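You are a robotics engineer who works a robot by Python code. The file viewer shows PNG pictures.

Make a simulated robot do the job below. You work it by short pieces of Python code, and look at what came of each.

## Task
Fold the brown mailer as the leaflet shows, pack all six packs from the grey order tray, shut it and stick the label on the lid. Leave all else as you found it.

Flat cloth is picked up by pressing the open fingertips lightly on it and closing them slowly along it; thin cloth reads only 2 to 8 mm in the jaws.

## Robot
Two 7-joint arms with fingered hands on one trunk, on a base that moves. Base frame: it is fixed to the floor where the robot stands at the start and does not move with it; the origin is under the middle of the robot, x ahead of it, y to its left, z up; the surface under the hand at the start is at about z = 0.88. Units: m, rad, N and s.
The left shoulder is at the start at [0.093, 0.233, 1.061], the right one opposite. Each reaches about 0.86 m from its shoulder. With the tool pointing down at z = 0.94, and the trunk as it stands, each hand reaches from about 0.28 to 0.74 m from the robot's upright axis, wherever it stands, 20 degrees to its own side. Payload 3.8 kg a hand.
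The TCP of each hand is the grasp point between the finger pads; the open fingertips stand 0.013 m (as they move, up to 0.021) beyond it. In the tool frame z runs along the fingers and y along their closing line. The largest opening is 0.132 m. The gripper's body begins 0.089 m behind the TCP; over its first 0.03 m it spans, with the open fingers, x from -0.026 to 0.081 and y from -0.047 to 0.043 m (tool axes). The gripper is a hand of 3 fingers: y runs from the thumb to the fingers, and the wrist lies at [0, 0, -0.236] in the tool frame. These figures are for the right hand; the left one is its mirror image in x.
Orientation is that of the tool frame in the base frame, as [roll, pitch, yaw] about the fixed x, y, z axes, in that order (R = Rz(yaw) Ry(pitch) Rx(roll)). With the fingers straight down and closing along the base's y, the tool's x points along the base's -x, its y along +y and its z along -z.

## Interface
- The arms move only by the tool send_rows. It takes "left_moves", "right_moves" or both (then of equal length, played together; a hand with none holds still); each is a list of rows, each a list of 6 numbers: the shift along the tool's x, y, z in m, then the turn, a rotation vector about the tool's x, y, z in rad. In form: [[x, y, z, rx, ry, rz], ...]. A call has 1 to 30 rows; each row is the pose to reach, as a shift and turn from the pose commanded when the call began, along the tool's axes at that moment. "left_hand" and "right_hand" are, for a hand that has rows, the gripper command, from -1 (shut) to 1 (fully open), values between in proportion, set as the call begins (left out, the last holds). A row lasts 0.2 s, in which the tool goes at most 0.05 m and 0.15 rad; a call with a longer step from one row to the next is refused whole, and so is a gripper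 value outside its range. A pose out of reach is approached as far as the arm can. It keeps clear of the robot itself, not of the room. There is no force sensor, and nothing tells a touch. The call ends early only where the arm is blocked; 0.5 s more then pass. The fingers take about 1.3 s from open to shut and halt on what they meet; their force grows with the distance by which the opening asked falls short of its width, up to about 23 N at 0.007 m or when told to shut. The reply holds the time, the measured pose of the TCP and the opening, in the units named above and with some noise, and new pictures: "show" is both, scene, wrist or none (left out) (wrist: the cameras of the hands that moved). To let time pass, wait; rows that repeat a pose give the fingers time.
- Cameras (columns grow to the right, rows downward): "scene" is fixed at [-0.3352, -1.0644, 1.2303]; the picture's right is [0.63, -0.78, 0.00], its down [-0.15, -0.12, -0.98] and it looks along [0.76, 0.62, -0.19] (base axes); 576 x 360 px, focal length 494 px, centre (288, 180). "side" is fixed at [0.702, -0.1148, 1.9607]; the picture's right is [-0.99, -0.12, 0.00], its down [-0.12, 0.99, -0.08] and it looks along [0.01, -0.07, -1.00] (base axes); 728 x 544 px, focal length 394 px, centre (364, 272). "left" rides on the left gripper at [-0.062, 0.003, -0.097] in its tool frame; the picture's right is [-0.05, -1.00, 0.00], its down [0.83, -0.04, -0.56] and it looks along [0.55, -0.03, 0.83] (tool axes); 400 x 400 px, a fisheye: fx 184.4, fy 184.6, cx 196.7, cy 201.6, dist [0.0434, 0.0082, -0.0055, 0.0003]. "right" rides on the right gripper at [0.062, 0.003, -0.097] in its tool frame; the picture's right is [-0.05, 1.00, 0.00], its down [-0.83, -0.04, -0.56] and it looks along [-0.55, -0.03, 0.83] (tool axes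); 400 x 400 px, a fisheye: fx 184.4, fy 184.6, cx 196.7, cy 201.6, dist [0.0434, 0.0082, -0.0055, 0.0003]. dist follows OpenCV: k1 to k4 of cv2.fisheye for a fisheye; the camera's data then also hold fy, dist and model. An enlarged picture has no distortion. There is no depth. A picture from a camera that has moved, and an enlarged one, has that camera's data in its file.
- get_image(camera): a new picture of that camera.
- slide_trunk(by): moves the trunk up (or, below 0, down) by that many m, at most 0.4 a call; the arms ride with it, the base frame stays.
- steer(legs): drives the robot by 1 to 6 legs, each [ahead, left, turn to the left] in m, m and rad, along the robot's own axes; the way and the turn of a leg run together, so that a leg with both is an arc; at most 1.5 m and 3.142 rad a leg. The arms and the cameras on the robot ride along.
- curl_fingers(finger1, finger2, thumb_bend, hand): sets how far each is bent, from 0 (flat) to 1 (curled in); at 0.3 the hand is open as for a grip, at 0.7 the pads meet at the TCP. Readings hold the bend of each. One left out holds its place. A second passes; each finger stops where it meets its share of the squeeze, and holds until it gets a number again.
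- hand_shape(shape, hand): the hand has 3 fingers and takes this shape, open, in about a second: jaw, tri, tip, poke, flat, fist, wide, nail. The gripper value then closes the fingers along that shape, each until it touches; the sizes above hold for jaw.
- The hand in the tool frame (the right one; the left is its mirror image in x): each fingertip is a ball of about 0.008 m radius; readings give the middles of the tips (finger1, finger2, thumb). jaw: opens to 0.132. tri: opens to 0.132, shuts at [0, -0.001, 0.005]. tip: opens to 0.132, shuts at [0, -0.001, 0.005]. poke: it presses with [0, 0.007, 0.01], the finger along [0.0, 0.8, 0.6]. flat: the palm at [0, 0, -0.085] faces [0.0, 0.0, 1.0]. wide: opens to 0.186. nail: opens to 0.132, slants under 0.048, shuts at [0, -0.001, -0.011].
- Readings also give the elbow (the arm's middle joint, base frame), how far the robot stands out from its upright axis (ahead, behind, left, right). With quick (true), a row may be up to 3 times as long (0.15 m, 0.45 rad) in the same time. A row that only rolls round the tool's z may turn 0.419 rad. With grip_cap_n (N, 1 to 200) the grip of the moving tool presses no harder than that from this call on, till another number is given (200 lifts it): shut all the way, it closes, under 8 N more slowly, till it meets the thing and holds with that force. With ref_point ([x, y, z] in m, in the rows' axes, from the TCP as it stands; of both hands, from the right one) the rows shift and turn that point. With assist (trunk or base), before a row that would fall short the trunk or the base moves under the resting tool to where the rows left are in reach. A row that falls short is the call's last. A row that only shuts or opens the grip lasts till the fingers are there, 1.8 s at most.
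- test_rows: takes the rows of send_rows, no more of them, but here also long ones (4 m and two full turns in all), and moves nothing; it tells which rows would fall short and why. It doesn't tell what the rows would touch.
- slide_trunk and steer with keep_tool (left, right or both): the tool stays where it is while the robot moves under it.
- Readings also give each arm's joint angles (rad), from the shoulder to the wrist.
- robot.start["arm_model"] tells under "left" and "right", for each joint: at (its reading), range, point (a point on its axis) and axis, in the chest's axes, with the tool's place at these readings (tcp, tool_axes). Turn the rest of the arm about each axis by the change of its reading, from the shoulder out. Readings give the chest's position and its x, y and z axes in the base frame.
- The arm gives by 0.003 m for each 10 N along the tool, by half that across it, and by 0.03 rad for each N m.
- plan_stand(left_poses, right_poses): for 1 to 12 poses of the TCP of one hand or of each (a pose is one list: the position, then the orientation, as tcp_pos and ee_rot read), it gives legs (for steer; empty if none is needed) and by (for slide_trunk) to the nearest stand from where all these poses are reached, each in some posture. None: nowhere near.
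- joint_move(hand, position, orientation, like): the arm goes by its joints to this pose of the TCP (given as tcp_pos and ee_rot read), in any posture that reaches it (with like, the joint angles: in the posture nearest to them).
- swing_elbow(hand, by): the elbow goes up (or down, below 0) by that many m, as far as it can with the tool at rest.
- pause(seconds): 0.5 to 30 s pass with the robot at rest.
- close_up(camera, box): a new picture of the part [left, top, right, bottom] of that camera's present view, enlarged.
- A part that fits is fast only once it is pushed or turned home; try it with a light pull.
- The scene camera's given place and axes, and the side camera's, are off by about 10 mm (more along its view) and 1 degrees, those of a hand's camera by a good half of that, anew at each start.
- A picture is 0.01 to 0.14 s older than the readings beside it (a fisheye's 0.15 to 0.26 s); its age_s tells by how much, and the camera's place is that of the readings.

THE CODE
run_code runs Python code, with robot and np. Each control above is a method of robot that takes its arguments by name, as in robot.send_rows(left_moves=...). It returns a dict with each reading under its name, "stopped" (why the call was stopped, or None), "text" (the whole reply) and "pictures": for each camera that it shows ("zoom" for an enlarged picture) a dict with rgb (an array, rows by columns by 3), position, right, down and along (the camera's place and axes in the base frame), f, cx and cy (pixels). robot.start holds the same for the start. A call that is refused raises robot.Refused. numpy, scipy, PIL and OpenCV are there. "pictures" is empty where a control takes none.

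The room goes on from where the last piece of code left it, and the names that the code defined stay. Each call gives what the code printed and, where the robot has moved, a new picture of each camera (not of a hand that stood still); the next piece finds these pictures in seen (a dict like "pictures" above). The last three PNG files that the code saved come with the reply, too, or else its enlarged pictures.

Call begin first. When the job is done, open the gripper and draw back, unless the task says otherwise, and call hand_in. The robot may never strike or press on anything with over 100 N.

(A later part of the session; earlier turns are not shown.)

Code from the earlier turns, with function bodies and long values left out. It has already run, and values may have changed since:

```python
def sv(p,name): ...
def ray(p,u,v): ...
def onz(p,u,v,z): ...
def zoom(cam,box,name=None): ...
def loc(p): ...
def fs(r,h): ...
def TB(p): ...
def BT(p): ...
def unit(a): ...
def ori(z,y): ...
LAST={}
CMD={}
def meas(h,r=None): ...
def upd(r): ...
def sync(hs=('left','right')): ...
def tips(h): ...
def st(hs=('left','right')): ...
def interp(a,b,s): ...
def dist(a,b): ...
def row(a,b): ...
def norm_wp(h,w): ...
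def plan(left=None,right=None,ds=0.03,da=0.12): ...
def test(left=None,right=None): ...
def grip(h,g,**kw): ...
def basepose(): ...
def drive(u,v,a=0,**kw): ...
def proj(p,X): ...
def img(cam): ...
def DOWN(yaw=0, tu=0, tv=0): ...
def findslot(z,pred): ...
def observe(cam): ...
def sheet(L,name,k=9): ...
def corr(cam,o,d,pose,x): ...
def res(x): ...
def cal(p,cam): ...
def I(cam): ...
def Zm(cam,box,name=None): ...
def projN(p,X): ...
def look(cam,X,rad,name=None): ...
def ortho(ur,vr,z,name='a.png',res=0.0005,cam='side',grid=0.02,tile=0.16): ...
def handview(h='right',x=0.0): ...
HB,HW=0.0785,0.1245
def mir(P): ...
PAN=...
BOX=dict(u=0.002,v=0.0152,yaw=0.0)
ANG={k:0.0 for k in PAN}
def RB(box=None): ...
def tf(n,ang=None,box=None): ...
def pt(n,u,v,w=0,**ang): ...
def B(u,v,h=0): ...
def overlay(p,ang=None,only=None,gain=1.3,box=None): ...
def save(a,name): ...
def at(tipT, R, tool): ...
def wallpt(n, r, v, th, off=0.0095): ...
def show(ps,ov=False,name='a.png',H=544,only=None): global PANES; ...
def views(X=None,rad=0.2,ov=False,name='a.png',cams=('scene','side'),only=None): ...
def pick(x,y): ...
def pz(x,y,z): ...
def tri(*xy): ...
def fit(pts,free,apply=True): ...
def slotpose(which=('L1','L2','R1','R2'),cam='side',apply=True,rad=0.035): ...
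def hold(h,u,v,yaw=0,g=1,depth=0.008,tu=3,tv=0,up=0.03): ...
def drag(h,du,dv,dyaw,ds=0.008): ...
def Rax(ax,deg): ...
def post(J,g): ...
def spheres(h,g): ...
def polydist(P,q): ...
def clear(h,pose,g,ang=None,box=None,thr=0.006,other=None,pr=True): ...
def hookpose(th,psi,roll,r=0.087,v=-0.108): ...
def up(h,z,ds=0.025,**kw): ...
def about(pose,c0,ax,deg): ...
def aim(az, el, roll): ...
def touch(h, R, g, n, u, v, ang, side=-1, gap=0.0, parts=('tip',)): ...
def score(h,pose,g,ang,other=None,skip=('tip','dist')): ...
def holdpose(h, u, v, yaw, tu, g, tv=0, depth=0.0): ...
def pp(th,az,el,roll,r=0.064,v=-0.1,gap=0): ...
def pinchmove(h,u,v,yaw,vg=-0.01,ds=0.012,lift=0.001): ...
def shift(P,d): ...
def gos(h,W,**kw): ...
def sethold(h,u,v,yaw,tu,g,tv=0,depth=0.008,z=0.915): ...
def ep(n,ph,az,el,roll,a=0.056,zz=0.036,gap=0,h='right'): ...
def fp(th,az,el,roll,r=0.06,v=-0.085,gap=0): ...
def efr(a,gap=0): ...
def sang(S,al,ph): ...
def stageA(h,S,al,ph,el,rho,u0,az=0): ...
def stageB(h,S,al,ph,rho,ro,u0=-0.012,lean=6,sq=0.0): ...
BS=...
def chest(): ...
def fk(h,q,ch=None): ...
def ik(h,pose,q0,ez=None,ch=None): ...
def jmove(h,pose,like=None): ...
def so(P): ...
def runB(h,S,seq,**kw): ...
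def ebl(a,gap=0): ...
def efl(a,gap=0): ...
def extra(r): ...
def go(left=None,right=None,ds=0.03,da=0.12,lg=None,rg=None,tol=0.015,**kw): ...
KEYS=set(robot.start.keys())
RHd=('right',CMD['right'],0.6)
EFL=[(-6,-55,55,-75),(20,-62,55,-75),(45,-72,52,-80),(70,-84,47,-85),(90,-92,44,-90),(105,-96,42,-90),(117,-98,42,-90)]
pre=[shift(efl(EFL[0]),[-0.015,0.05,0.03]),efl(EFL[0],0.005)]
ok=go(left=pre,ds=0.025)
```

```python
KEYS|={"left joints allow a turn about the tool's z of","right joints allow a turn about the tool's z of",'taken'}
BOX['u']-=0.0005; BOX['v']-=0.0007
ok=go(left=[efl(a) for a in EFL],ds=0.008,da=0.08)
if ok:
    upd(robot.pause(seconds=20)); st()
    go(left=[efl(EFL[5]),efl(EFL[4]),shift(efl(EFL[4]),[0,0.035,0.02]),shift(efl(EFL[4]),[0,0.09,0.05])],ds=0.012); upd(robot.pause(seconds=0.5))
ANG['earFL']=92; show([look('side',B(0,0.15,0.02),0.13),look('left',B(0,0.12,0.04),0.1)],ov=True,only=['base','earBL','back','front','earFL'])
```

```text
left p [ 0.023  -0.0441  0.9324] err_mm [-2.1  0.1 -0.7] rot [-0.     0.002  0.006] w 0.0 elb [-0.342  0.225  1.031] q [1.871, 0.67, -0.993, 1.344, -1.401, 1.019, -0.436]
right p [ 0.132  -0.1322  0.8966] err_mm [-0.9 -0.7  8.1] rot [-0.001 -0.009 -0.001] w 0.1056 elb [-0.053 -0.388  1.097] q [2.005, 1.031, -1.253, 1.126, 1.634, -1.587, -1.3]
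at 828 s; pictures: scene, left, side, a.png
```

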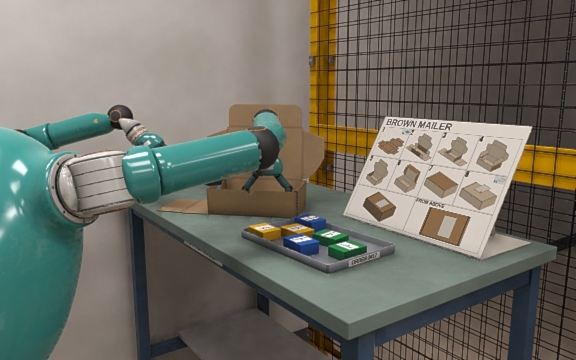

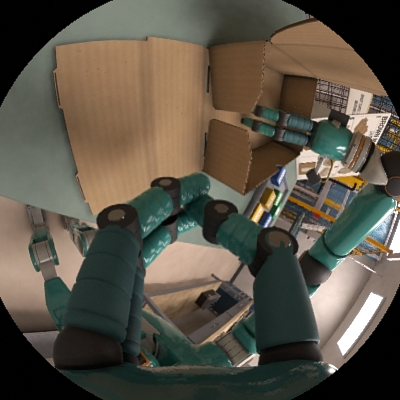

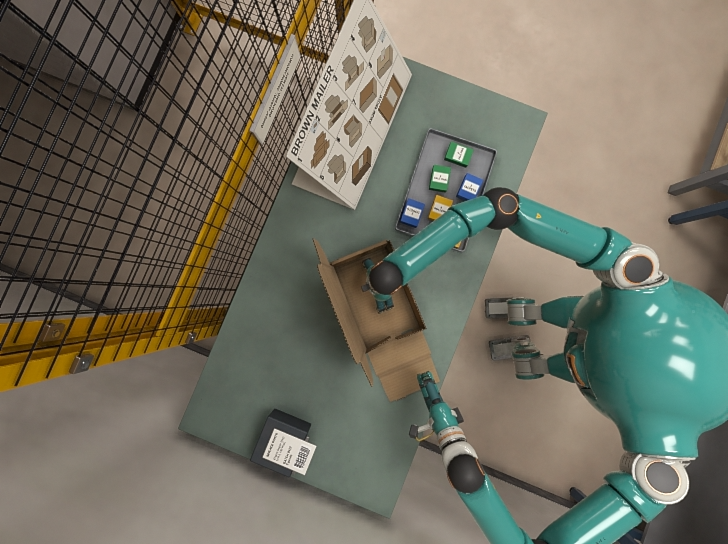

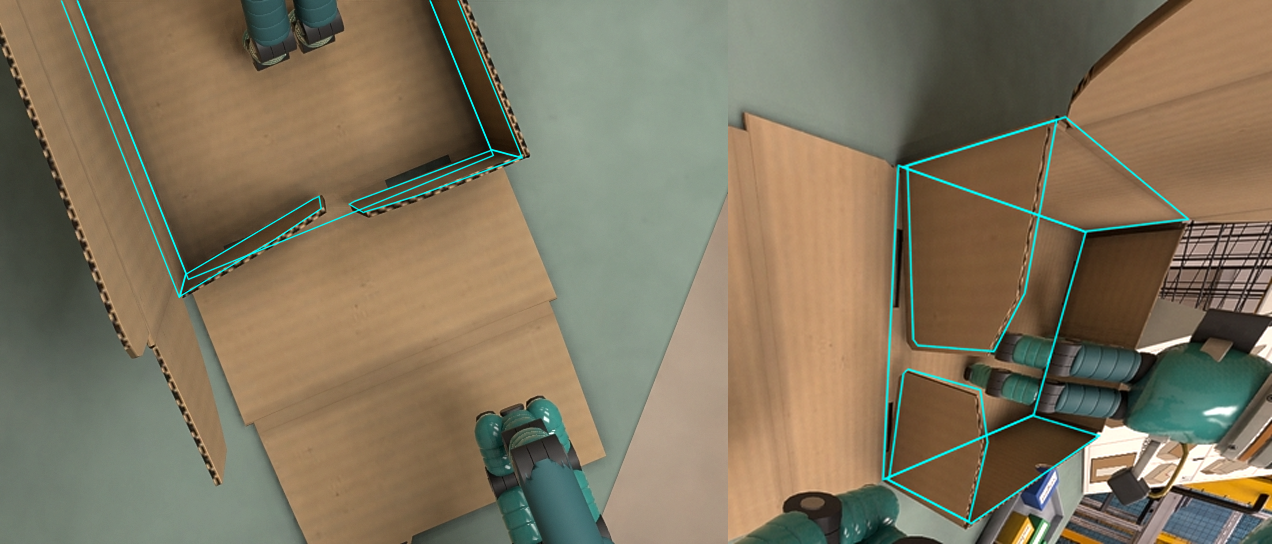

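```python
ANG.update(earBL=97,earFL=92)
go(left=(np.array([-0.24,0.13,1.0]),aim(-70,50,-90)),ds=0.025); st(['left'])
up('right',1.0); go(right=(B(-0.012,-0.121,0.115),DOWN(BOX['yaw'],3)),rg=-0.2); ok=go(right=(B(-0.012,-0.121,0.05),DOWN(BOX['yaw'],3)),ds=0.015); st(['right'])
if ok:
    grip('right',-1,grip_cap_n=20); upd(robot.pause(seconds=0.5)); p,R=CMD['right']; go(right=(p+[0,0,0.001],R))
    drag('right',0.025-BOX['u'],-0.11-BOX['v'],52-BOX['yaw'],ds=0.012); upd(robot.pause(seconds=0.5))
    grip('right',-0.2,grip_cap_n=200); up('right',1.0)
    drive(-0.625,-0.225,np.radians(26),keep_tool='right'); sync()
    go(right=(B(-0.008,-0.045,0.115),DOWN(BOX['yaw'],3)),rg=0.2); sethold('right',-0.006,-0.047,0,5,0.2,depth=0.009); st()
show([look('side',B(0,0.17,0.02),0.13),look('side',B(0,-0.1,0.06),0.13)],ov=False)
```

```text
left p [-0.2434  0.1288  1.0002] err_mm [-3.4 -1.2  0.2] rot [-0.002 -0.     0.007] w 0.0 elb [-0.636  0.338  1.132] q [1.691, 1.733, -0.763, 2.313, -1.267, 1.007, 0.173]
right p [ 0.1919 -0.2016  0.9336] err_mm [0.5 0.2 0.1] rot [-0.004  0.001  0.003] w 0.0527 elb [-0.058 -0.38   1.114] q [2.079, 1.004, -1.267, 0.782, 1.578, -1.714, -1.609]
base [-0.633  -0.2231  0.4593] None
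left p [-0.2941  0.1209  0.9998] err_mm [-0.2 -0.8  0.3] rot [0. 0. 0.] w 0.0 elb [-0.684  0.343  1.134] q [1.693, 1.735, -0.785, 2.314, -1.276, 0.995, 0.171]
right p [ 0.0567 -0.1419  0.8966] err_mm [-1.7  1.8  7.9] rot [-0.004 -0.003 -0.003] w 0.0774 elb [-0.122 -0.404  1.083] q [1.934, 1.011, -1.126, 1.173, 1.576, -1.642, -1.415]
at 853 s; pictures: scene, right, left, side, a.png
```

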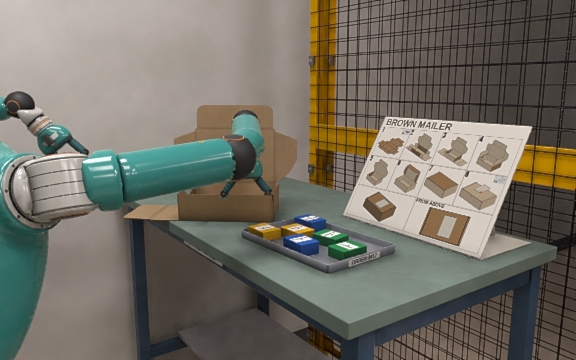

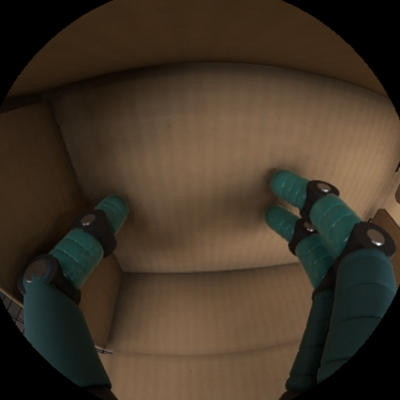

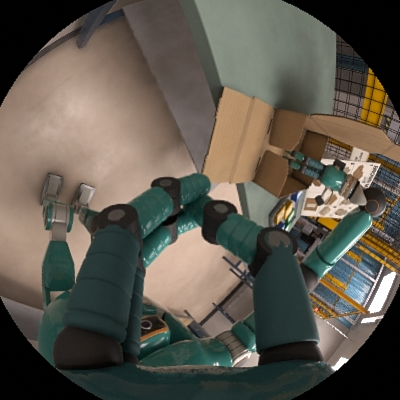

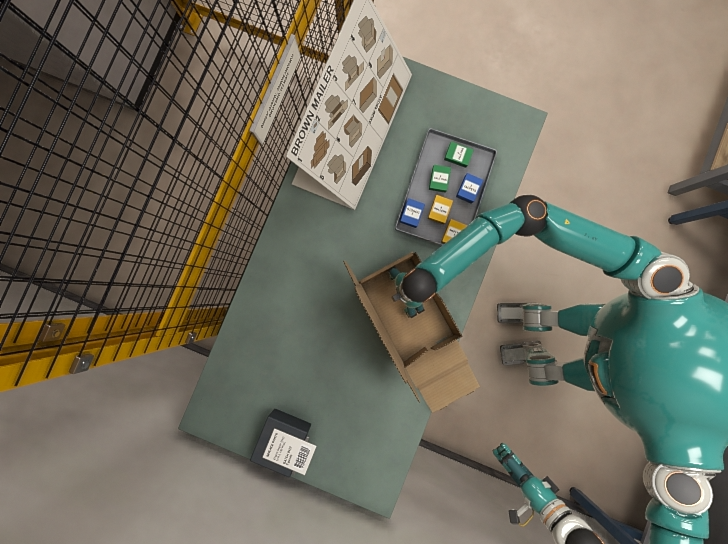

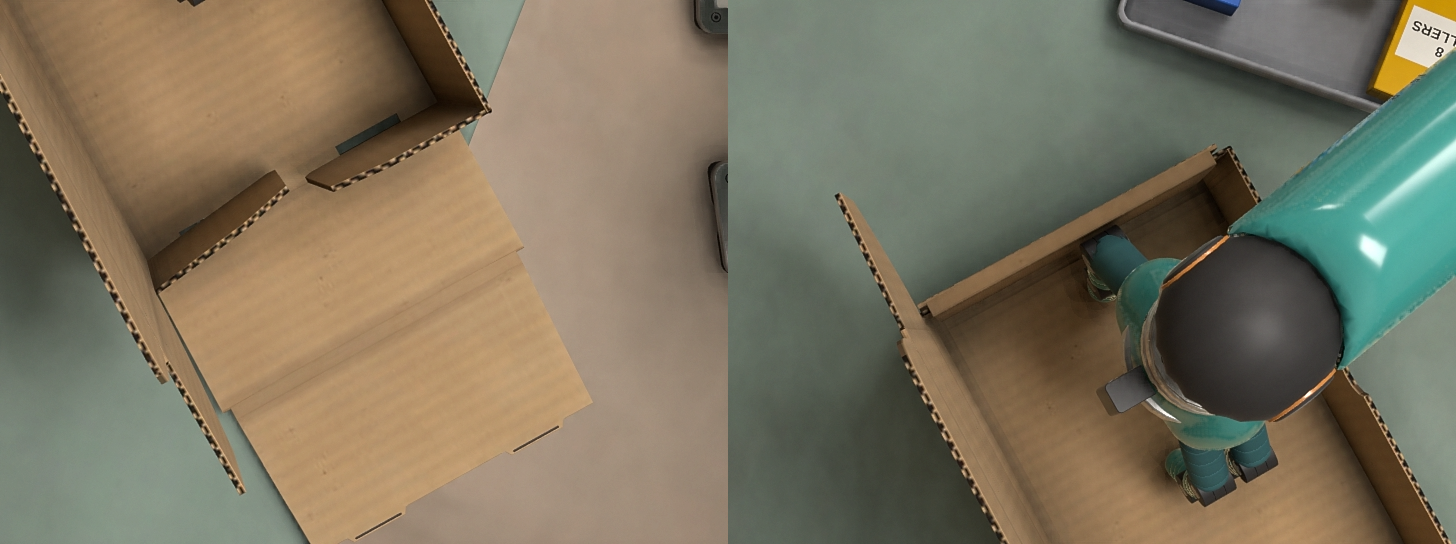

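```python
fit([('innerL',-.073,.2738,592,402),('sideL',-.08,.1968,523,247),('sideL',.08,.1968,223,412),('earFL',-HB-.055,.195,333,188),('earBL',HB+.055,.195,287,188),('flapR',.276,-.177,837,195),('flapL',.276,.177,242,492),('front',-.1505,-.1215,1227,149),('front',-.1505,.1215,490,110)],['u','v','yaw','front','back','earBL','earFL'])
def stageAL(al,ph,el,rho,u0,az=0):
    ang=sang('L',al,ph); R=aim(-90+az,el,-90); Rn,t=tf('innerL',ang); nrm=-Rn[:,2]
    sp=[(cc,r) for nm,cc,r in spheres('left',-1) if nm[0] in'ft']; tip=np.array([0,-0.003,0.003])
    X0=Rn@np.array([u0,0.2033+rho,0])+t
    for off_ in np.arange(0.06,0.005,-0.0005):
        p=X0+nrm*off_-R@tip
        if min(polydist(PAN['innerL'][3],Rn.T@(p+R@cc-t))-r for cc,r in sp)<=0: break
    return (p,R)
def stageBL(al,ph,rho,ro,u0=-0.014,lean=7):
    ang=sang('L',al,ph)
    Ip=pt('innerL',u0,0.2033+rho,-0.0095,**ang); Op=pt('sideL',u0,HW+ro,-0.0095,**ang)
    y=Op-Ip; sep=np.linalg.norm(y); y/=sep; ub=RB()[:,0]; z=np.cross(y,ub)
    R=ori(z,y); Rl=Rax(y,lean)@R
    if Rl[:,2]@ub<0: Rl=Rax(y,-lean)@R
    return ((Ip+Op)/2-Rl[:,2]*0.005,Rl),float(np.clip((sep-0.016)/0.066-1,-1,1))
RHd=('right',CMD['right'],0.2)
ASL=[(0,0,0,0.045,-0.03,15),(10,6,0,0.044,-0.03,15),(20,10,0,0.042,-0.03,15),(32,14,2,0.04,-0.028,15),(45,17,5,0.038,-0.024,15),(60,20,8,0.036,-0.02,15),(75,22,10,0.035,-0.016,12),(88,25,12,0.035,-0.014,8)]
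for a in ASL:
    P_=stageAL(*a); print(a[:2],P_[0],round(np.linalg.norm(P_[0]-0.236*P_[1][:,2]-fk('left',LAST['left_joint angles'])[2][1]),3),end=''); clear('left',P_,-1,sang('L',*a[:2]),other=RHd,thr=0.005)
BSL=[(88,25,0.032,0.071),(88,25,0.034,0.06)]+BS[:5]+[(90,100,0.0435,0.041),BS[5],(90,120,0.0445,0.0385),BS[6],(90,140,0.047,0.033),(90,150,0.05,0.028)]
for b_ in BSL+[(90,180,0.052,0.024)]:
    P_,g=stageBL(*b_); print(b_[:2],round(g,2),np.round(RB().T@P_[1][:,2],2),end=''); clear('left',P_,g,sang('L',*b_[:2]),other=RHd,thr=0.004)
A0=stageAL(*ASL[0])
pre=[(np.array([-0.26,0.07,0.95]),aim(-72,22,-90)),shift(A0,[-0.01,0.05,0.02]),shift(A0,[-0.01,0.045,-0.005]),shift(A0,[0,0,-0.005])]
for w in plan(left=pre,ds=0.04,da=0.3)['left']: print(np.round(w[0],3),round(np.linalg.norm(w[0]-0.236*w[1][:,2]-fk('left',LAST['left_joint angles'])[2][1]),3),end=''); clear('left',w,-1,thr=0.008)
test(left=pre+[stageAL(*a) for a in ASL]+[stageBL(*b_)[0] for b_ in BSL])
save(np.zeros((8,8,3),np.uint8),'a.png')
```

```text
{'u': 0.0256, 'v': -0.1064, 'yaw': 50.5801, 'front': 85.4359, 'back': 87.1176, 'earBL': 98.3755, 'earFL': 91.1936} res [0.8 0.9 0.6 0.2 0.5 0.2 1.  0.9 1. ]
(0, 0) [-0.188   0.0293  0.85  ] 0.34    thmid/innerL:-0
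(10, 6) [-0.1893  0.0304  0.8884] 0.317    thmid/innerL:-0 thdist/innerL:4
(20, 10) [-0.1827  0.025   0.9188] 0.306    thmid/innerL:-0 thdist/innerL:2 thtip/innerL:4
(32, 14) [-0.1692  0.0164  0.9467] 0.301    thtip/innerL:-0 thdist/innerL:0 f2tip/innerL:1 thmid/innerL:3
(45, 17) [-0.1518  0.0073  0.9675] 0.305    f2tip/innerL:-0 thtip/innerL:0 thdist/innerL:2 f2dist/innerL:4
(60, 20) [-0.1299 -0.0056  0.9845] 0.319    f2tip/innerL:-0 thtip/innerL:2 f2dist/innerL:3
(75, 22) [-0.1053 -0.0205  0.9952] 0.347    f2tip/innerL:-0 f2dist/innerL:2 thtip/innerL:3 f1tip/innerL:5
(88, 25) [-0.0825 -0.0363  0.9988] 0.378    f2tip/innerL:-0 f2dist/innerL:1 f1tip/innerL:3 thtip/innerL:4 f1dist/innerL:4
(88, 25) -0.58 [ 0.12 -0.94 -0.33]    f2tip/sideL:-2 f2tip/spineL:-2 f1tip/spineL:1 f1tip/sideL:1 thtip/innerL:1 f2tip/innerL:1 f2dist/sideL:2 f2dist/spineL:3 f1tip/innerL:3
(88, 25) -0.39 [ 0.12 -0.96 -0.26]    f2tip/sideL:-2 thtip/innerL:1 f1tip/sideL:1 f2dist/sideL:3
(90, 30) -0.21 [ 0.12 -0.94 -0.31]    f2tip/sideL:-2 thtip/innerL:1 f1tip/sideL:1 f2tip/earFL:3 f2dist/sideL:3
(90, 45) -0.16 [ 0.12 -0.89 -0.45]    f2tip/sideL:-2 thtip/innerL:1 f1tip/sideL:1 f2tip/earFL:3 f2dist/sideL:3
(90, 60) -0.13 [ 0.12 -0.81 -0.57]    f2tip/sideL:-2 f1tip/sideL:1 thtip/innerL:1 f2tip/earFL:3 f2dist/sideL:3
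(90, 75) -0.12 [ 0.12 -0.71 -0.69]    f2tip/sideL:-2 f1tip/sideL:1 thtip/innerL:1 f2tip/earFL:3 f2dist/sideL:4
(90, 90) -0.15 [ 0.12 -0.61 -0.78]    f2tip/sideL:-1 f1tip/sideL:1 thtip/innerL:1 f2tip/earFL:3 f2dist/sideL:4
(90, 100) -0.19 [ 0.12 -0.53 -0.84]    f2tip/sideL:-1 f1tip/sideL:0 thtip/innerL:1 f2tip/earFL:3 f2dist/sideL:4
(90, 110) -0.23 [ 0.12 -0.45 -0.89]    f2tip/sideL:-1 f1tip/sideL:0 thtip/innerL:1 f2tip/earFL:3 f2dist/sideL:4
(90, 120) -0.29 [ 0.12 -0.36 -0.92]    f2tip/sideL:-1 f1tip/sideL:0 thtip/innerL:1 f2tip/earFL:4
(90, 130) -0.36 [ 0.12 -0.28 -0.95]    f2tip/sideL:-1 f1tip/sideL:-0 thtip/innerL:0 f2tip/earFL:3 f2dist/sideL:4 thdist/innerL:4
(90, 140) -0.42 [ 0.12 -0.21 -0.97]    f2tip/sideL:-1 f1tip/sideL:-1 thtip/innerL:-0 f2tip/earFL:3 thdist/innerL:3 f2dist/sideL:3 f1dist/sideL:4
(90, 150) -0.49 [ 0.12 -0.15 -0.98]    f2tip/sideL:-2 f1tip/sideL:-1 thtip/innerL:-1 thdist/innerL:2 f2dist/sideL:2 f2tip/earFL:3 f1dist/sideL:3
(90, 180) -0.85 [ 0.12  0.14 -0.98]    f1tip/sideL:-4 f2tip/sideL:-4 thtip/innerL:-4 thtip/earFL:-2 f1dist/sideL:-1 thdist/innerL:-1 f2dist/sideL:-0 f2tip/earFL:0 thdist/earFL:1
[-0.277  0.096  0.975] 0.255    
[-0.26  0.07  0.95] 0.226    
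[-0.251  0.064  0.923] 0.239    
[-0.242  0.059  0.897] 0.267    
[-0.233  0.053  0.87 ] 0.304    
[-0.229  0.05   0.845] 0.322    
[-0.209  0.04   0.845] 0.332    
[-0.188  0.029  0.845] 0.343    thmid/innerL:3
left hand would fall short: row 1, 2 (row 1: joint 4 at its end (1 is at the shoulder); short by 0.026 m and 0.157 rad; another posture of the arm reaches the last pose; with assist the robot looks for a place from which the rows are in reach)
left fingertips at the last pose, as now bent (base frame): [[0.523, -0.005, 0.92], [0.503, -0.017, 0.916], [0.513, -0.011, 0.921]]
at 855 s; pictures: scene, side, a.png
```

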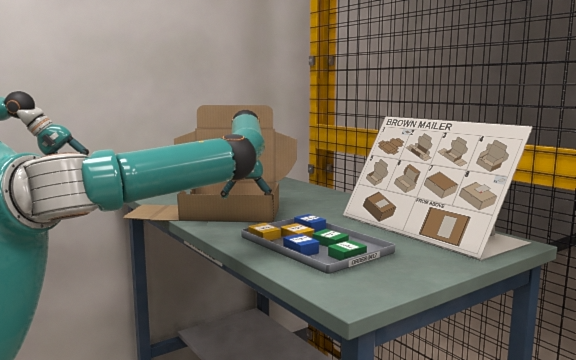

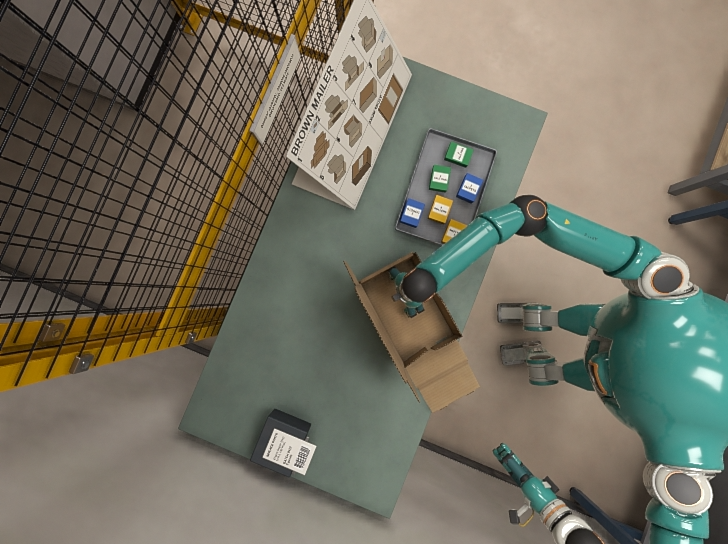

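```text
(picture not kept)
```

```python
pre=[(np.array([-0.205,0.125,0.96]),aim(-68,42,-90)),(np.array([-0.205,0.125,0.88]),aim(-68,28,-90)),(np.array([-0.205,0.11,0.835]),aim(-70,8,-90)),shift(A0,[0.02,0.035,-0.012]),shift(A0,[0,0,-0.006])]
SH=fk('left',LAST['left_joint angles'])[2][1]
for w in plan(left=pre,ds=0.04,da=0.3)['left']: print(np.round(w[0],3),round(np.linalg.norm(w[0]-0.236*w[1][:,2]-SH),3),end=''); clear('left',w,-1,thr=0.012)
r=test(left=pre+[stageAL(*a) for a in ASL]+[stageBL(*b_)[0] for b_ in BSL])
if 'every row' in r['text']:
  for w in pre:
    ok=go(left=w,ds=0.02); st(['left'])
    if not ok: break
save(np.zeros((8,8,3),np.uint8),'a.png')
```

```text
[-0.264  0.123  0.986] 0.308    
[-0.235  0.124  0.973] 0.314    
[-0.205  0.125  0.96 ] 0.323    
[-0.205  0.125  0.92 ] 0.305    
[-0.205  0.125  0.88 ] 0.303    
[-0.205  0.118  0.857] 0.312    
[-0.205  0.11   0.835] 0.337    
[-0.204  0.088  0.836] 0.343    
[-0.202  0.067  0.838] 0.35    
[-0.195  0.048  0.841] 0.347    
[-0.188  0.029  0.844] 0.344    thmid/innerL:4
every row is in reach
left fingertips at the last pose, as now bent (base frame): [[0.523, -0.005, 0.92], [0.503, -0.017, 0.916], [0.513, -0.011, 0.921]]
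left p [-0.2049  0.1234  0.9594] err_mm [ 0.1 -1.6 -0.6] rot [ 0.001 -0.     0.002] w 0.0 elb [-0.613  0.348  1.086] q [1.627, 1.489, -0.878, 2.241, -1.787, 0.899, 0.532]
left p [-0.2056  0.1218  0.8791] err_mm [-0.6 -3.2 -0.9] rot [ 0.002 -0.005 -0.002] w 0.0 elb [-0.652  0.351  1.023] q [1.187, 1.466, -0.846, 2.309, -2.473, 0.525, 0.838]
left p [-0.204   0.1096  0.835 ] err_mm [ 1.  -0.4  0. ] rot [-0.    -0.     0.001] w 0.0 elb [-0.702  0.305  0.874] q [0.646, 1.101, -0.476, 2.194, -2.857, 0.232, 0.691]
left p [-0.2014  0.0654  0.8372] err_mm [ 0.9 -1.6 -0.8] rot [ 0.004 -0.001  0.002] w 0.0 elb [-0.693  0.277  0.836] q [0.63, 0.962, -0.513, 2.143, -2.868, 0.084, 0.559]
left p [-0.1887  0.0278  0.8449] err_mm [-0.7 -1.5  0.9] rot [ 0.002 -0.001  0.002] w 0.0 elb [-0.671  0.253  0.803] q [0.661, 0.815, -0.517, 2.169, -2.751, 0.223, 0.353]
at 864 s; pictures: scene, left, side, a.png
```

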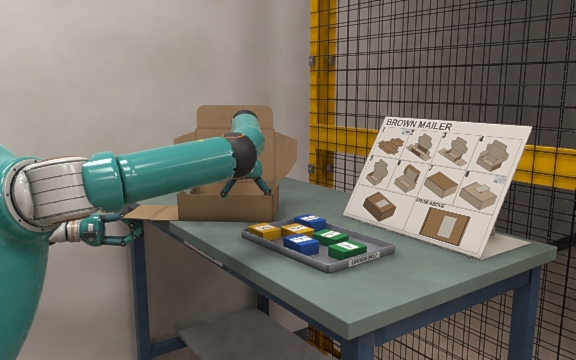

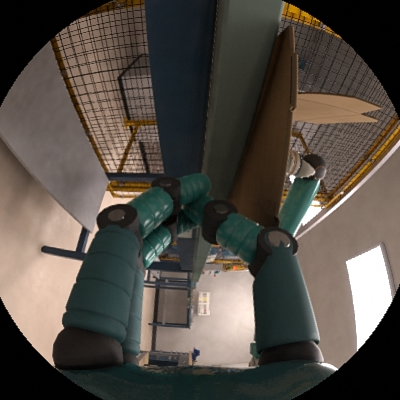

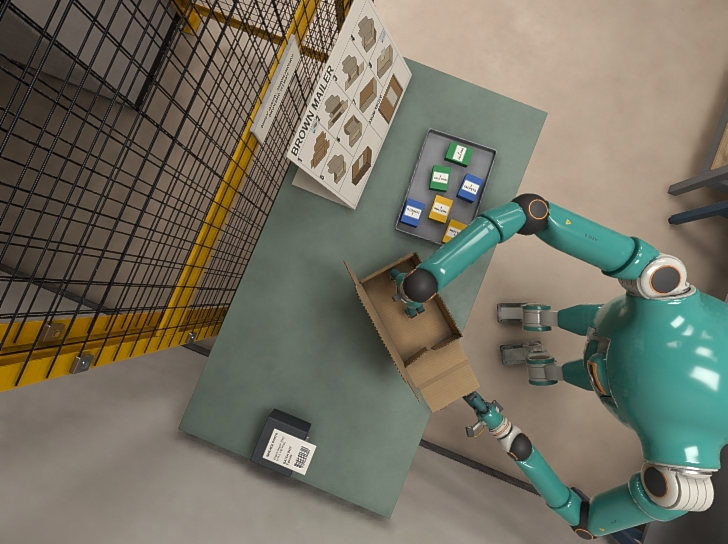

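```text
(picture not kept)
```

```python
ok=go(left=[stageAL(*a) for a in ASL[:6]],ds=0.008,da=0.06); st(['left'])
ANG.update(sang('L',60,20)); pa=overlay(look('side',B(0,0.14,0.06),0.13),only=['base','sideL','spineL','innerL'])
ok=ok and go(left=[stageAL(*a) for a in ASL[6:]],ds=0.008,da=0.06)
def runBL(seq):
    for b_ in seq:
        P_,g=stageBL(*b_)
        if not go(left=P_,lg=g,ds=0.008,da=0.08): return False
    return True
ok=ok and runBL(BSL[:7]); upd(robot.pause(seconds=0.5)); st(); fs(LAST,'left')
ANG.update(sang('L',90,90)); pb=overlay(look('side',B(0,0.12,0.06),0.13),only=['base','sideL','spineL','innerL']); save(np.hstack([pa,pb]),'a.png')
```

```text
left p [-0.1306 -0.0074  0.9854] err_mm [-0.7 -1.8  0.9] rot [ 0.     0.001 -0.001] w 0.0 elb [-0.524  0.235  0.83 ] q [1.101, 0.635, -0.368, 2.244, -2.494, 0.927, 0.335]
left p [-0.0688 -0.0506  0.9538] err_mm [-1.4 -1.8  0.7] rot [-0.002 -0.006  0.004] w 0.0565 elb [-0.384  0.202  0.988] q [1.768, 0.557, -0.684, 1.667, -2.039, 1.484, 0.185]
right p [ 0.0573 -0.1408  0.8965] err_mm [-1.   2.8  7.8] rot [ 0.    -0.007 -0.   ] w 0.0791 elb [-0.12  -0.405  1.092] q [1.99, 1.035, -1.19, 1.185, 1.621, -1.621, -1.412]
left [0.53, 0.53, 0.53] [[-0.0117, 0.036, 0.0051], [0.0126, 0.036, 0.0046], [0.0003, -0.0368, 0.0041]] 0.0565 None
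at 880 s; pictures: scene, left, side, a.png
```

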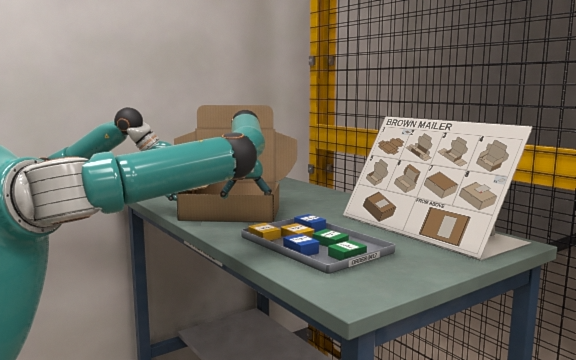

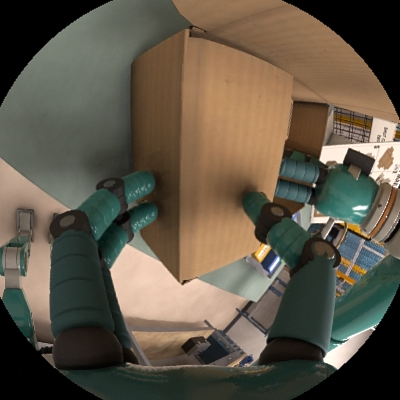

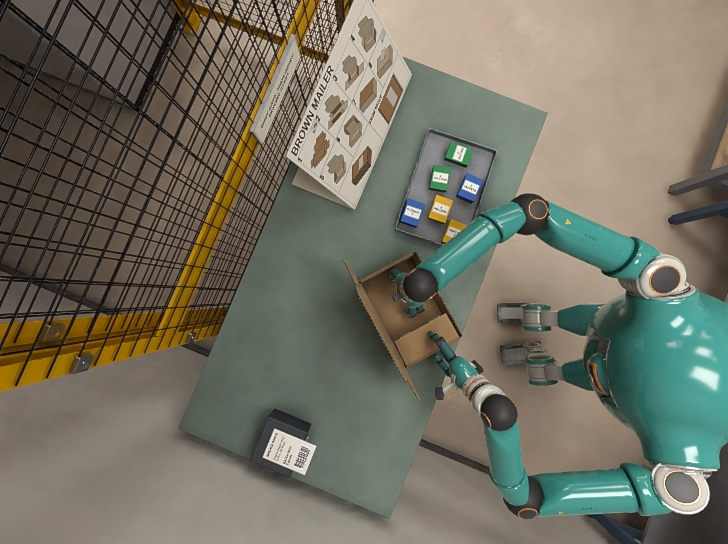

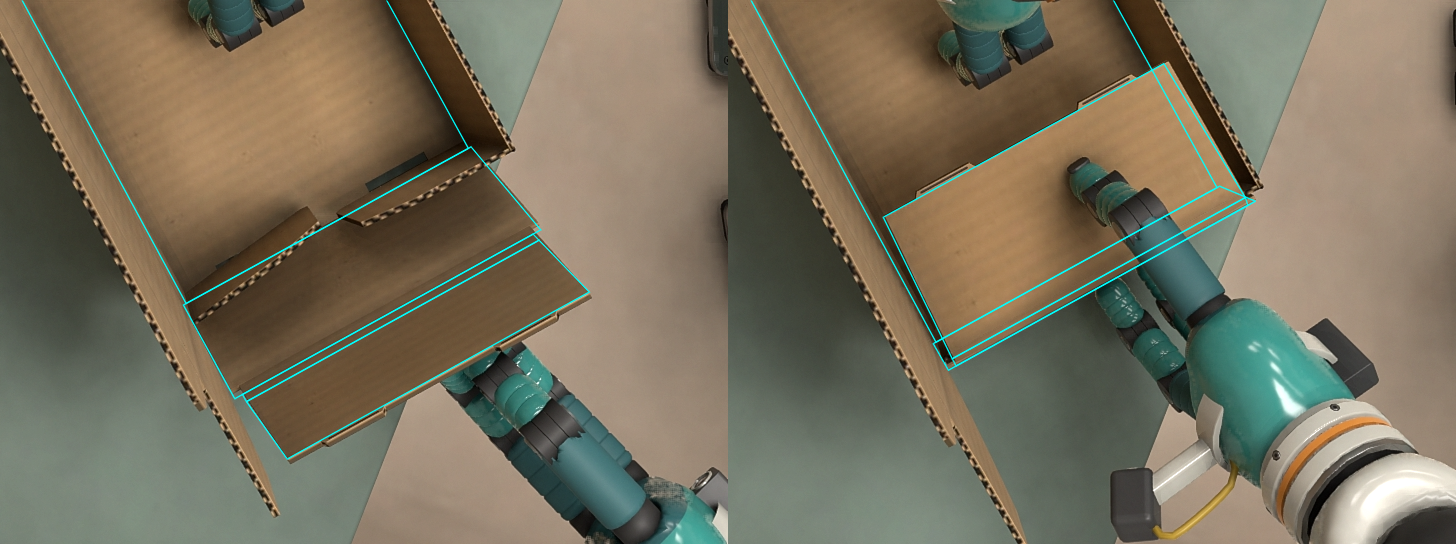

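```python
ok=runBL(BSL[7:]); st(['left'])
P_,g=stageBL(90,180,0.052,0.024)
ok=ok and go(left=shift(P_,[0,-0.006,-0.002]),lg=-0.4,ds=0.005,da=0.06); upd(robot.pause(seconds=0.5)); st(['left']); fs(LAST,'left')
if ok:
  for g,dv in ((-0.55,-0.004),(-0.7,-0.002),(-1,-0.001)):
    go(left=shift(P_,[0,dv,-0.0015]),lg=g); upd(robot.pause(seconds=1)); fs(LAST,'left'); st(['left'])
ANG.update(sang('L',90,180))
show([look('right',B(0,0.118,0.01),0.07),I('left')],name='a.png')
```

```text
left p [-0.0693 -0.0487  0.9254] err_mm [-0.5 -1.   3.8] rot [-0.003 -0.004 -0.004] w 0.0327 elb [-0.341  0.122  1.052] q [2.037, 0.353, -0.88, 1.173, -1.925, 1.794, 0.024]
left p [-0.0711 -0.0464  0.9118] err_mm [ 1.  -1.4  1.7] rot [ 0.001 -0.005 -0.003] w 0.0393 elb [-0.326  0.044  1.088] q [2.199, 0.15, -1.056, 0.71, -1.864, 1.894, -0.173]
left [0.59, 0.59, 0.58] [[-0.012, 0.0257, 0.005], [0.0121, 0.0257, 0.0046], [-0.0004, -0.0276, 0.0029]] 0.0393 None
left [0.62, 0.62, 0.59] [[-0.0121, 0.0222, 0.0044], [0.012, 0.022, 0.005], [-0.0003, -0.0263, 0.0035]] 0.0331 None
left p [-0.0738 -0.0459  0.9101] err_mm [-0.1 -2.2 -0.5] rot [ 0.    -0.006 -0.003] w 0.0331 elb [-0.327  0.048  1.084] q [2.192, 0.162, -1.054, 0.738, -1.862, 1.897, -0.159]
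left [0.62, 0.62, 0.59] [[-0.0121, 0.0222, 0.0044], [0.012, 0.022, 0.005], [0.0004, -0.0265, 0.0038]] 0.0339 None
left p [-0.0756 -0.0448  0.9105] err_mm [-0.4 -2.3 -0.1] rot [-0.002 -0.008 -0.001] w 0.0339 elb [-0.329  0.048  1.085] q [2.189, 0.169, -1.052, 0.754, -1.861, 1.901, -0.152]
left [0.62, 0.62, 0.59] [[-0.0121, 0.0222, 0.0044], [0.012, 0.022, 0.005], [0.0004, -0.0265, 0.0038]] 0.0338 None
left p [-0.0766 -0.0437  0.9101] err_mm [-0.6 -1.9 -0.5] rot [-0.002 -0.008 -0.001] w 0.0338 elb [-0.328  0.05   1.088] q [2.192, 0.182, -1.091, 0.764, -1.822, 1.881, -0.143]
at 892 s; pictures: scene, left, side, a.png
```

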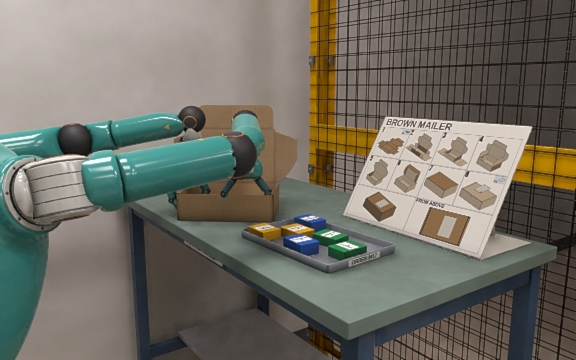

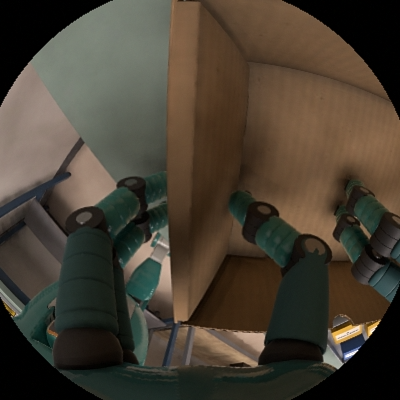

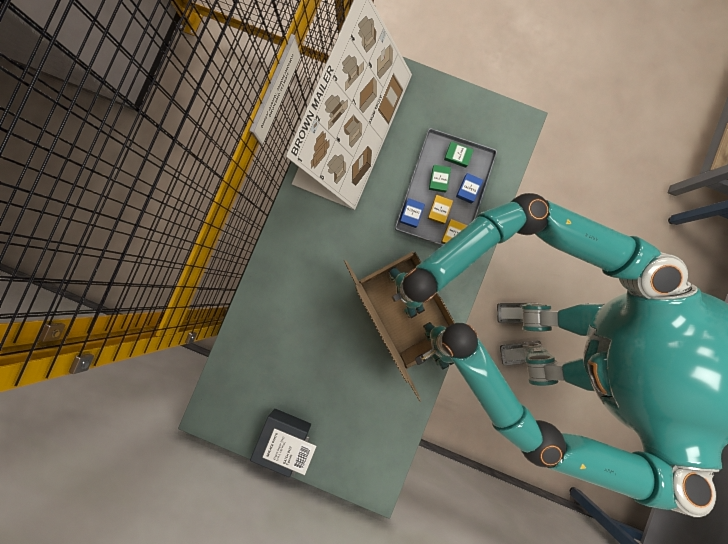

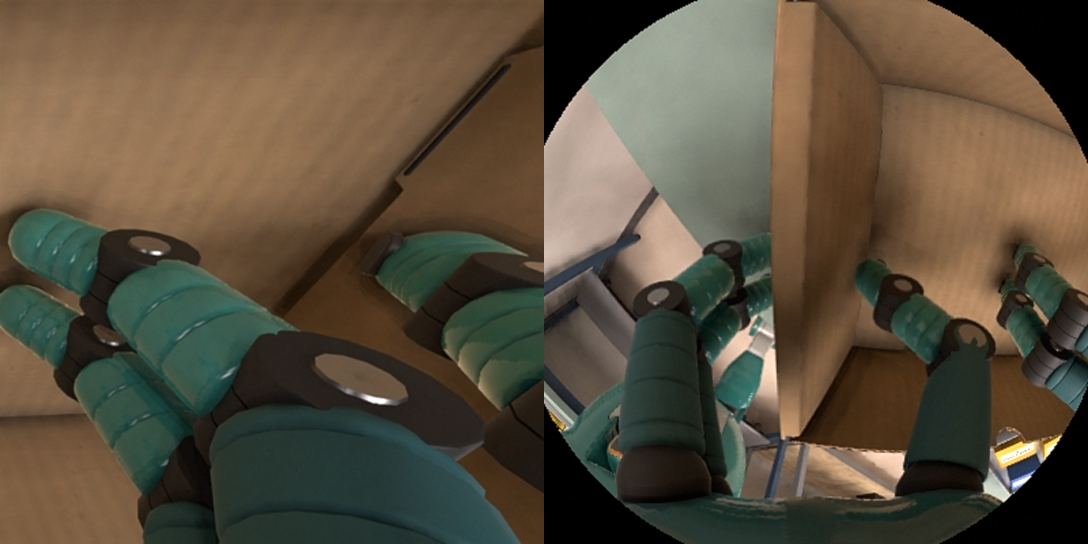

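```python
ps=[look('side',B(0,0.11,0.06),0.1),look('left',B(0.07,0.115,0.06),0.03),look('left',B(-0.075,0.115,0.07),0.03)]
show(ps,name='a.png')
ps=[look('right',B(-0.06,0.1,0.01),0.04),look('right',B(0.06,0.1,0.02),0.05),look('scene',B(-0.07,0.12,0.05),0.05)]
show(ps,name='b.png'); print([RB().T@(t-B(0,0,0)) for t in tips('left')])
```

```text
[array([-0.0039,  0.1412,  0.0268]), array([-0.0277,  0.1415,  0.0232]), array([-0.0164,  0.0931,  0.0192])]
at 896 s; pictures: a.png, b.png
```

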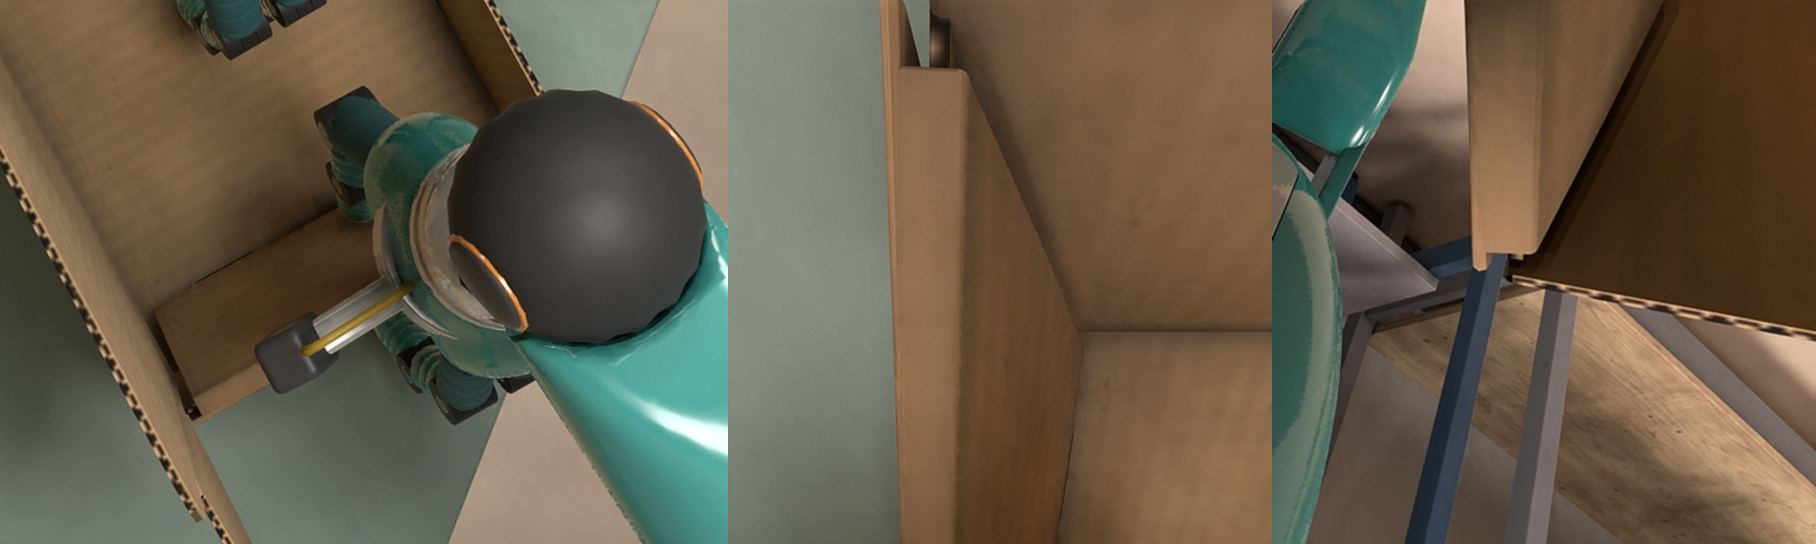

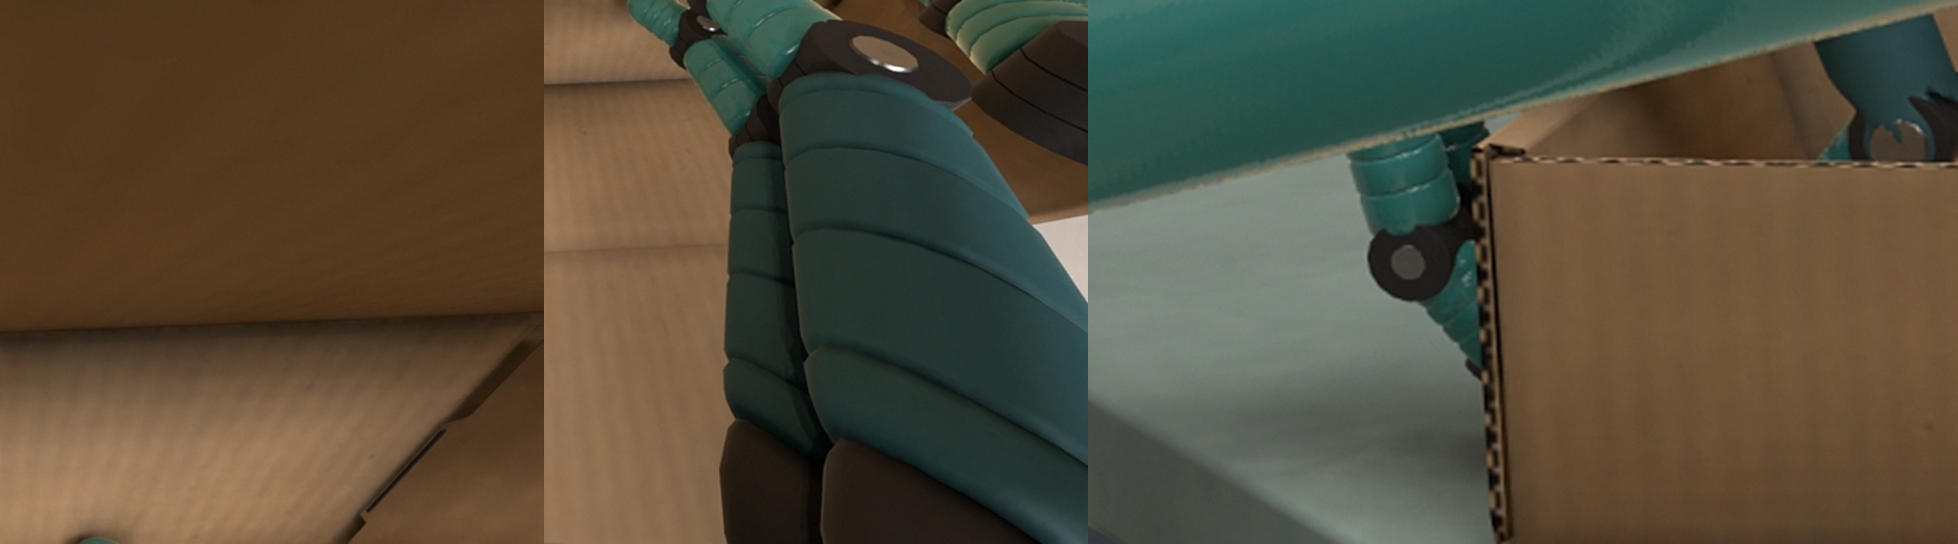

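```python
ub=RB()[:,0]
for i in range(3):
    T_=tips('left'); piv=(T_[0]+T_[1])/2; P1=about(CMD['left'],piv,ub,-4)
    go(left=P1,lg=-1,da=0.03); upd(robot.pause(seconds=1)); fs(LAST,'left'); st(['left']); print([np.round(RB().T@(t-B(0,0,0)),4) for t in tips('left')])
    if LAST['left_width']<0.016: break
show([look('right',B(0,0.118,0.01),0.07),I('left')],name='a.png')
```

```text
left [0.64, 0.64, 0.61] [[-0.0124, 0.0178, 0.0048], [0.0121, 0.0184, 0.0032], [0.0006, -0.0229, 0.0037]] 0.0264 None
left p [-0.0757 -0.0429  0.9135] err_mm [ 0.4 -1.2  1.4] rot [-0.003 -0.003 -0.004] w 0.0264 elb [-0.331  0.078  1.098] q [2.213, 0.276, -1.183, 0.899, -1.688, 1.794, -0.07]
[array([-0.0023,  0.1365,  0.028 ]), array([-0.0268,  0.1373,  0.0266]), array([-0.0155,  0.096 ,  0.0247])]
left [0.66, 0.67, 0.62] [[-0.0118, 0.0155, 0.0038], [0.0123, 0.0151, 0.0034], [-0.0002, -0.0207, 0.0043]] 0.0222 None
left p [-0.0759 -0.0432  0.9135] err_mm [ 0.3 -1.6  0.2] rot [-0.005 -0.004 -0.003] w 0.0222 elb [-0.335  0.101  1.09 ] q [2.182, 0.335, -1.141, 1.018, -1.707, 1.763, -0.01]
[array([-0.0034,  0.1341,  0.0276]), array([-0.0274,  0.1337,  0.0251]), array([-0.015 ,  0.0979,  0.0258])]
left [0.7, 0.7, 0.66] [[-0.0122, 0.0108, 0.0037], [0.0122, 0.0104, 0.0027], [-0.0004, -0.0121, 0.0015]] 0.0152 None
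left p [-0.0769 -0.0414  0.9128] err_mm [-0.4  0.  -1.4] rot [0.01  0.003 0.001] w 0.0152 elb [-0.338  0.121  1.086] q [2.154, 0.389, -1.124, 1.121, -1.717, 1.723, 0.037]
[array([-0.0023,  0.1312,  0.0266]), array([-0.0266,  0.1306,  0.0245]), array([-0.0142,  0.1083,  0.0286])]
at 904 s; pictures: scene, left, side, a.png
```

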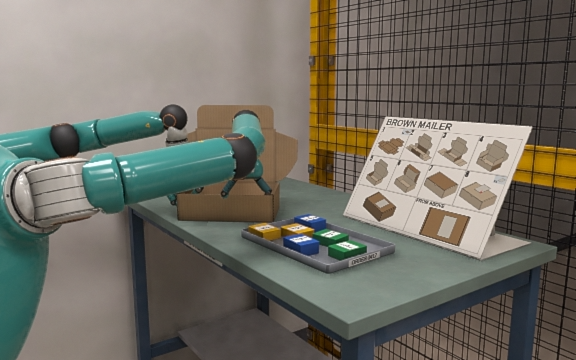

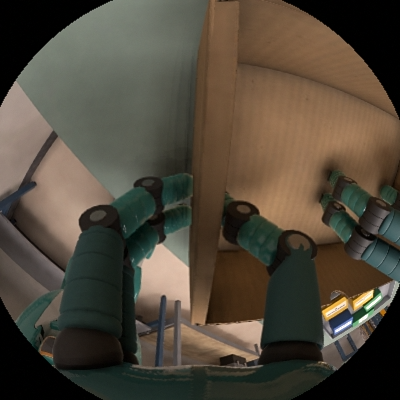

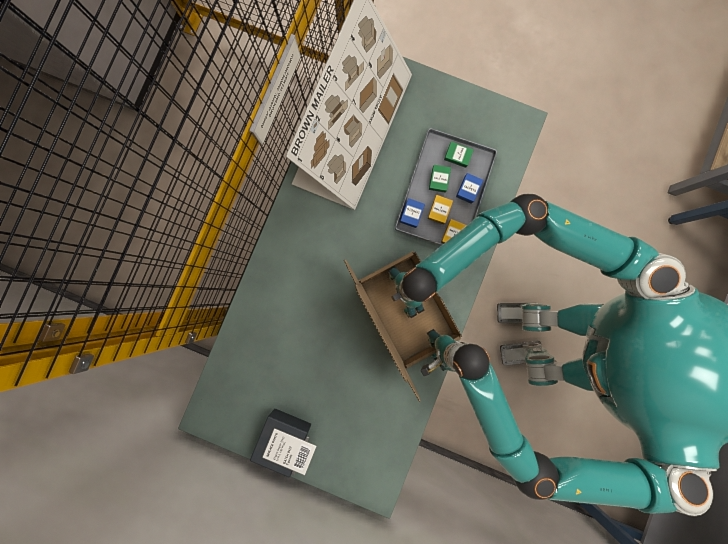

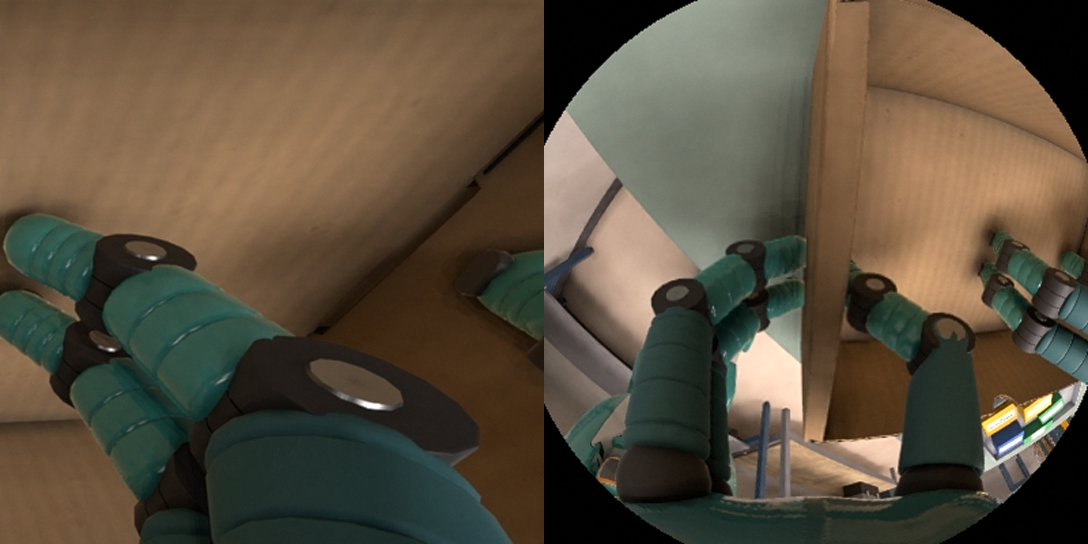

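```python
P1=CMD['left']; go(left=shift(P1,[0,0,-0.005]),ds=0.002); upd(robot.pause(seconds=10)); fs(LAST,'left'); st(['left'])
go(left=shift(P1,[0,0,-0.001]),ds=0.002); grip('left',-0.6); grip('left',-0.1); upd(robot.pause(seconds=1))
up('left',1.0); 
p,R=CMD['right']; up('right',0.99)
show([look('right',B(0,0.118,0.01),0.08),look('left',B(0,0.11,0.02),0.08),look('side',B(0,0,0.05),0.17)],name='a.png')
```

```text
left [0.7, 0.7, 0.67] [[-0.0122, 0.0089, 0.0031], [0.0118, 0.0086, 0.003], [0.0, -0.0116, 0.0018]] 0.0133 None
left p [-0.0774 -0.0415  0.9121] err_mm [-1.  -0.1  2.9] rot [ 0.007 -0.003  0.001] w 0.0133 elb [-0.341  0.12   1.084] q [2.15, 0.391, -1.124, 1.126, -1.721, 1.719, 0.042]
at 922 s; pictures: scene, right, left, side, a.png
```

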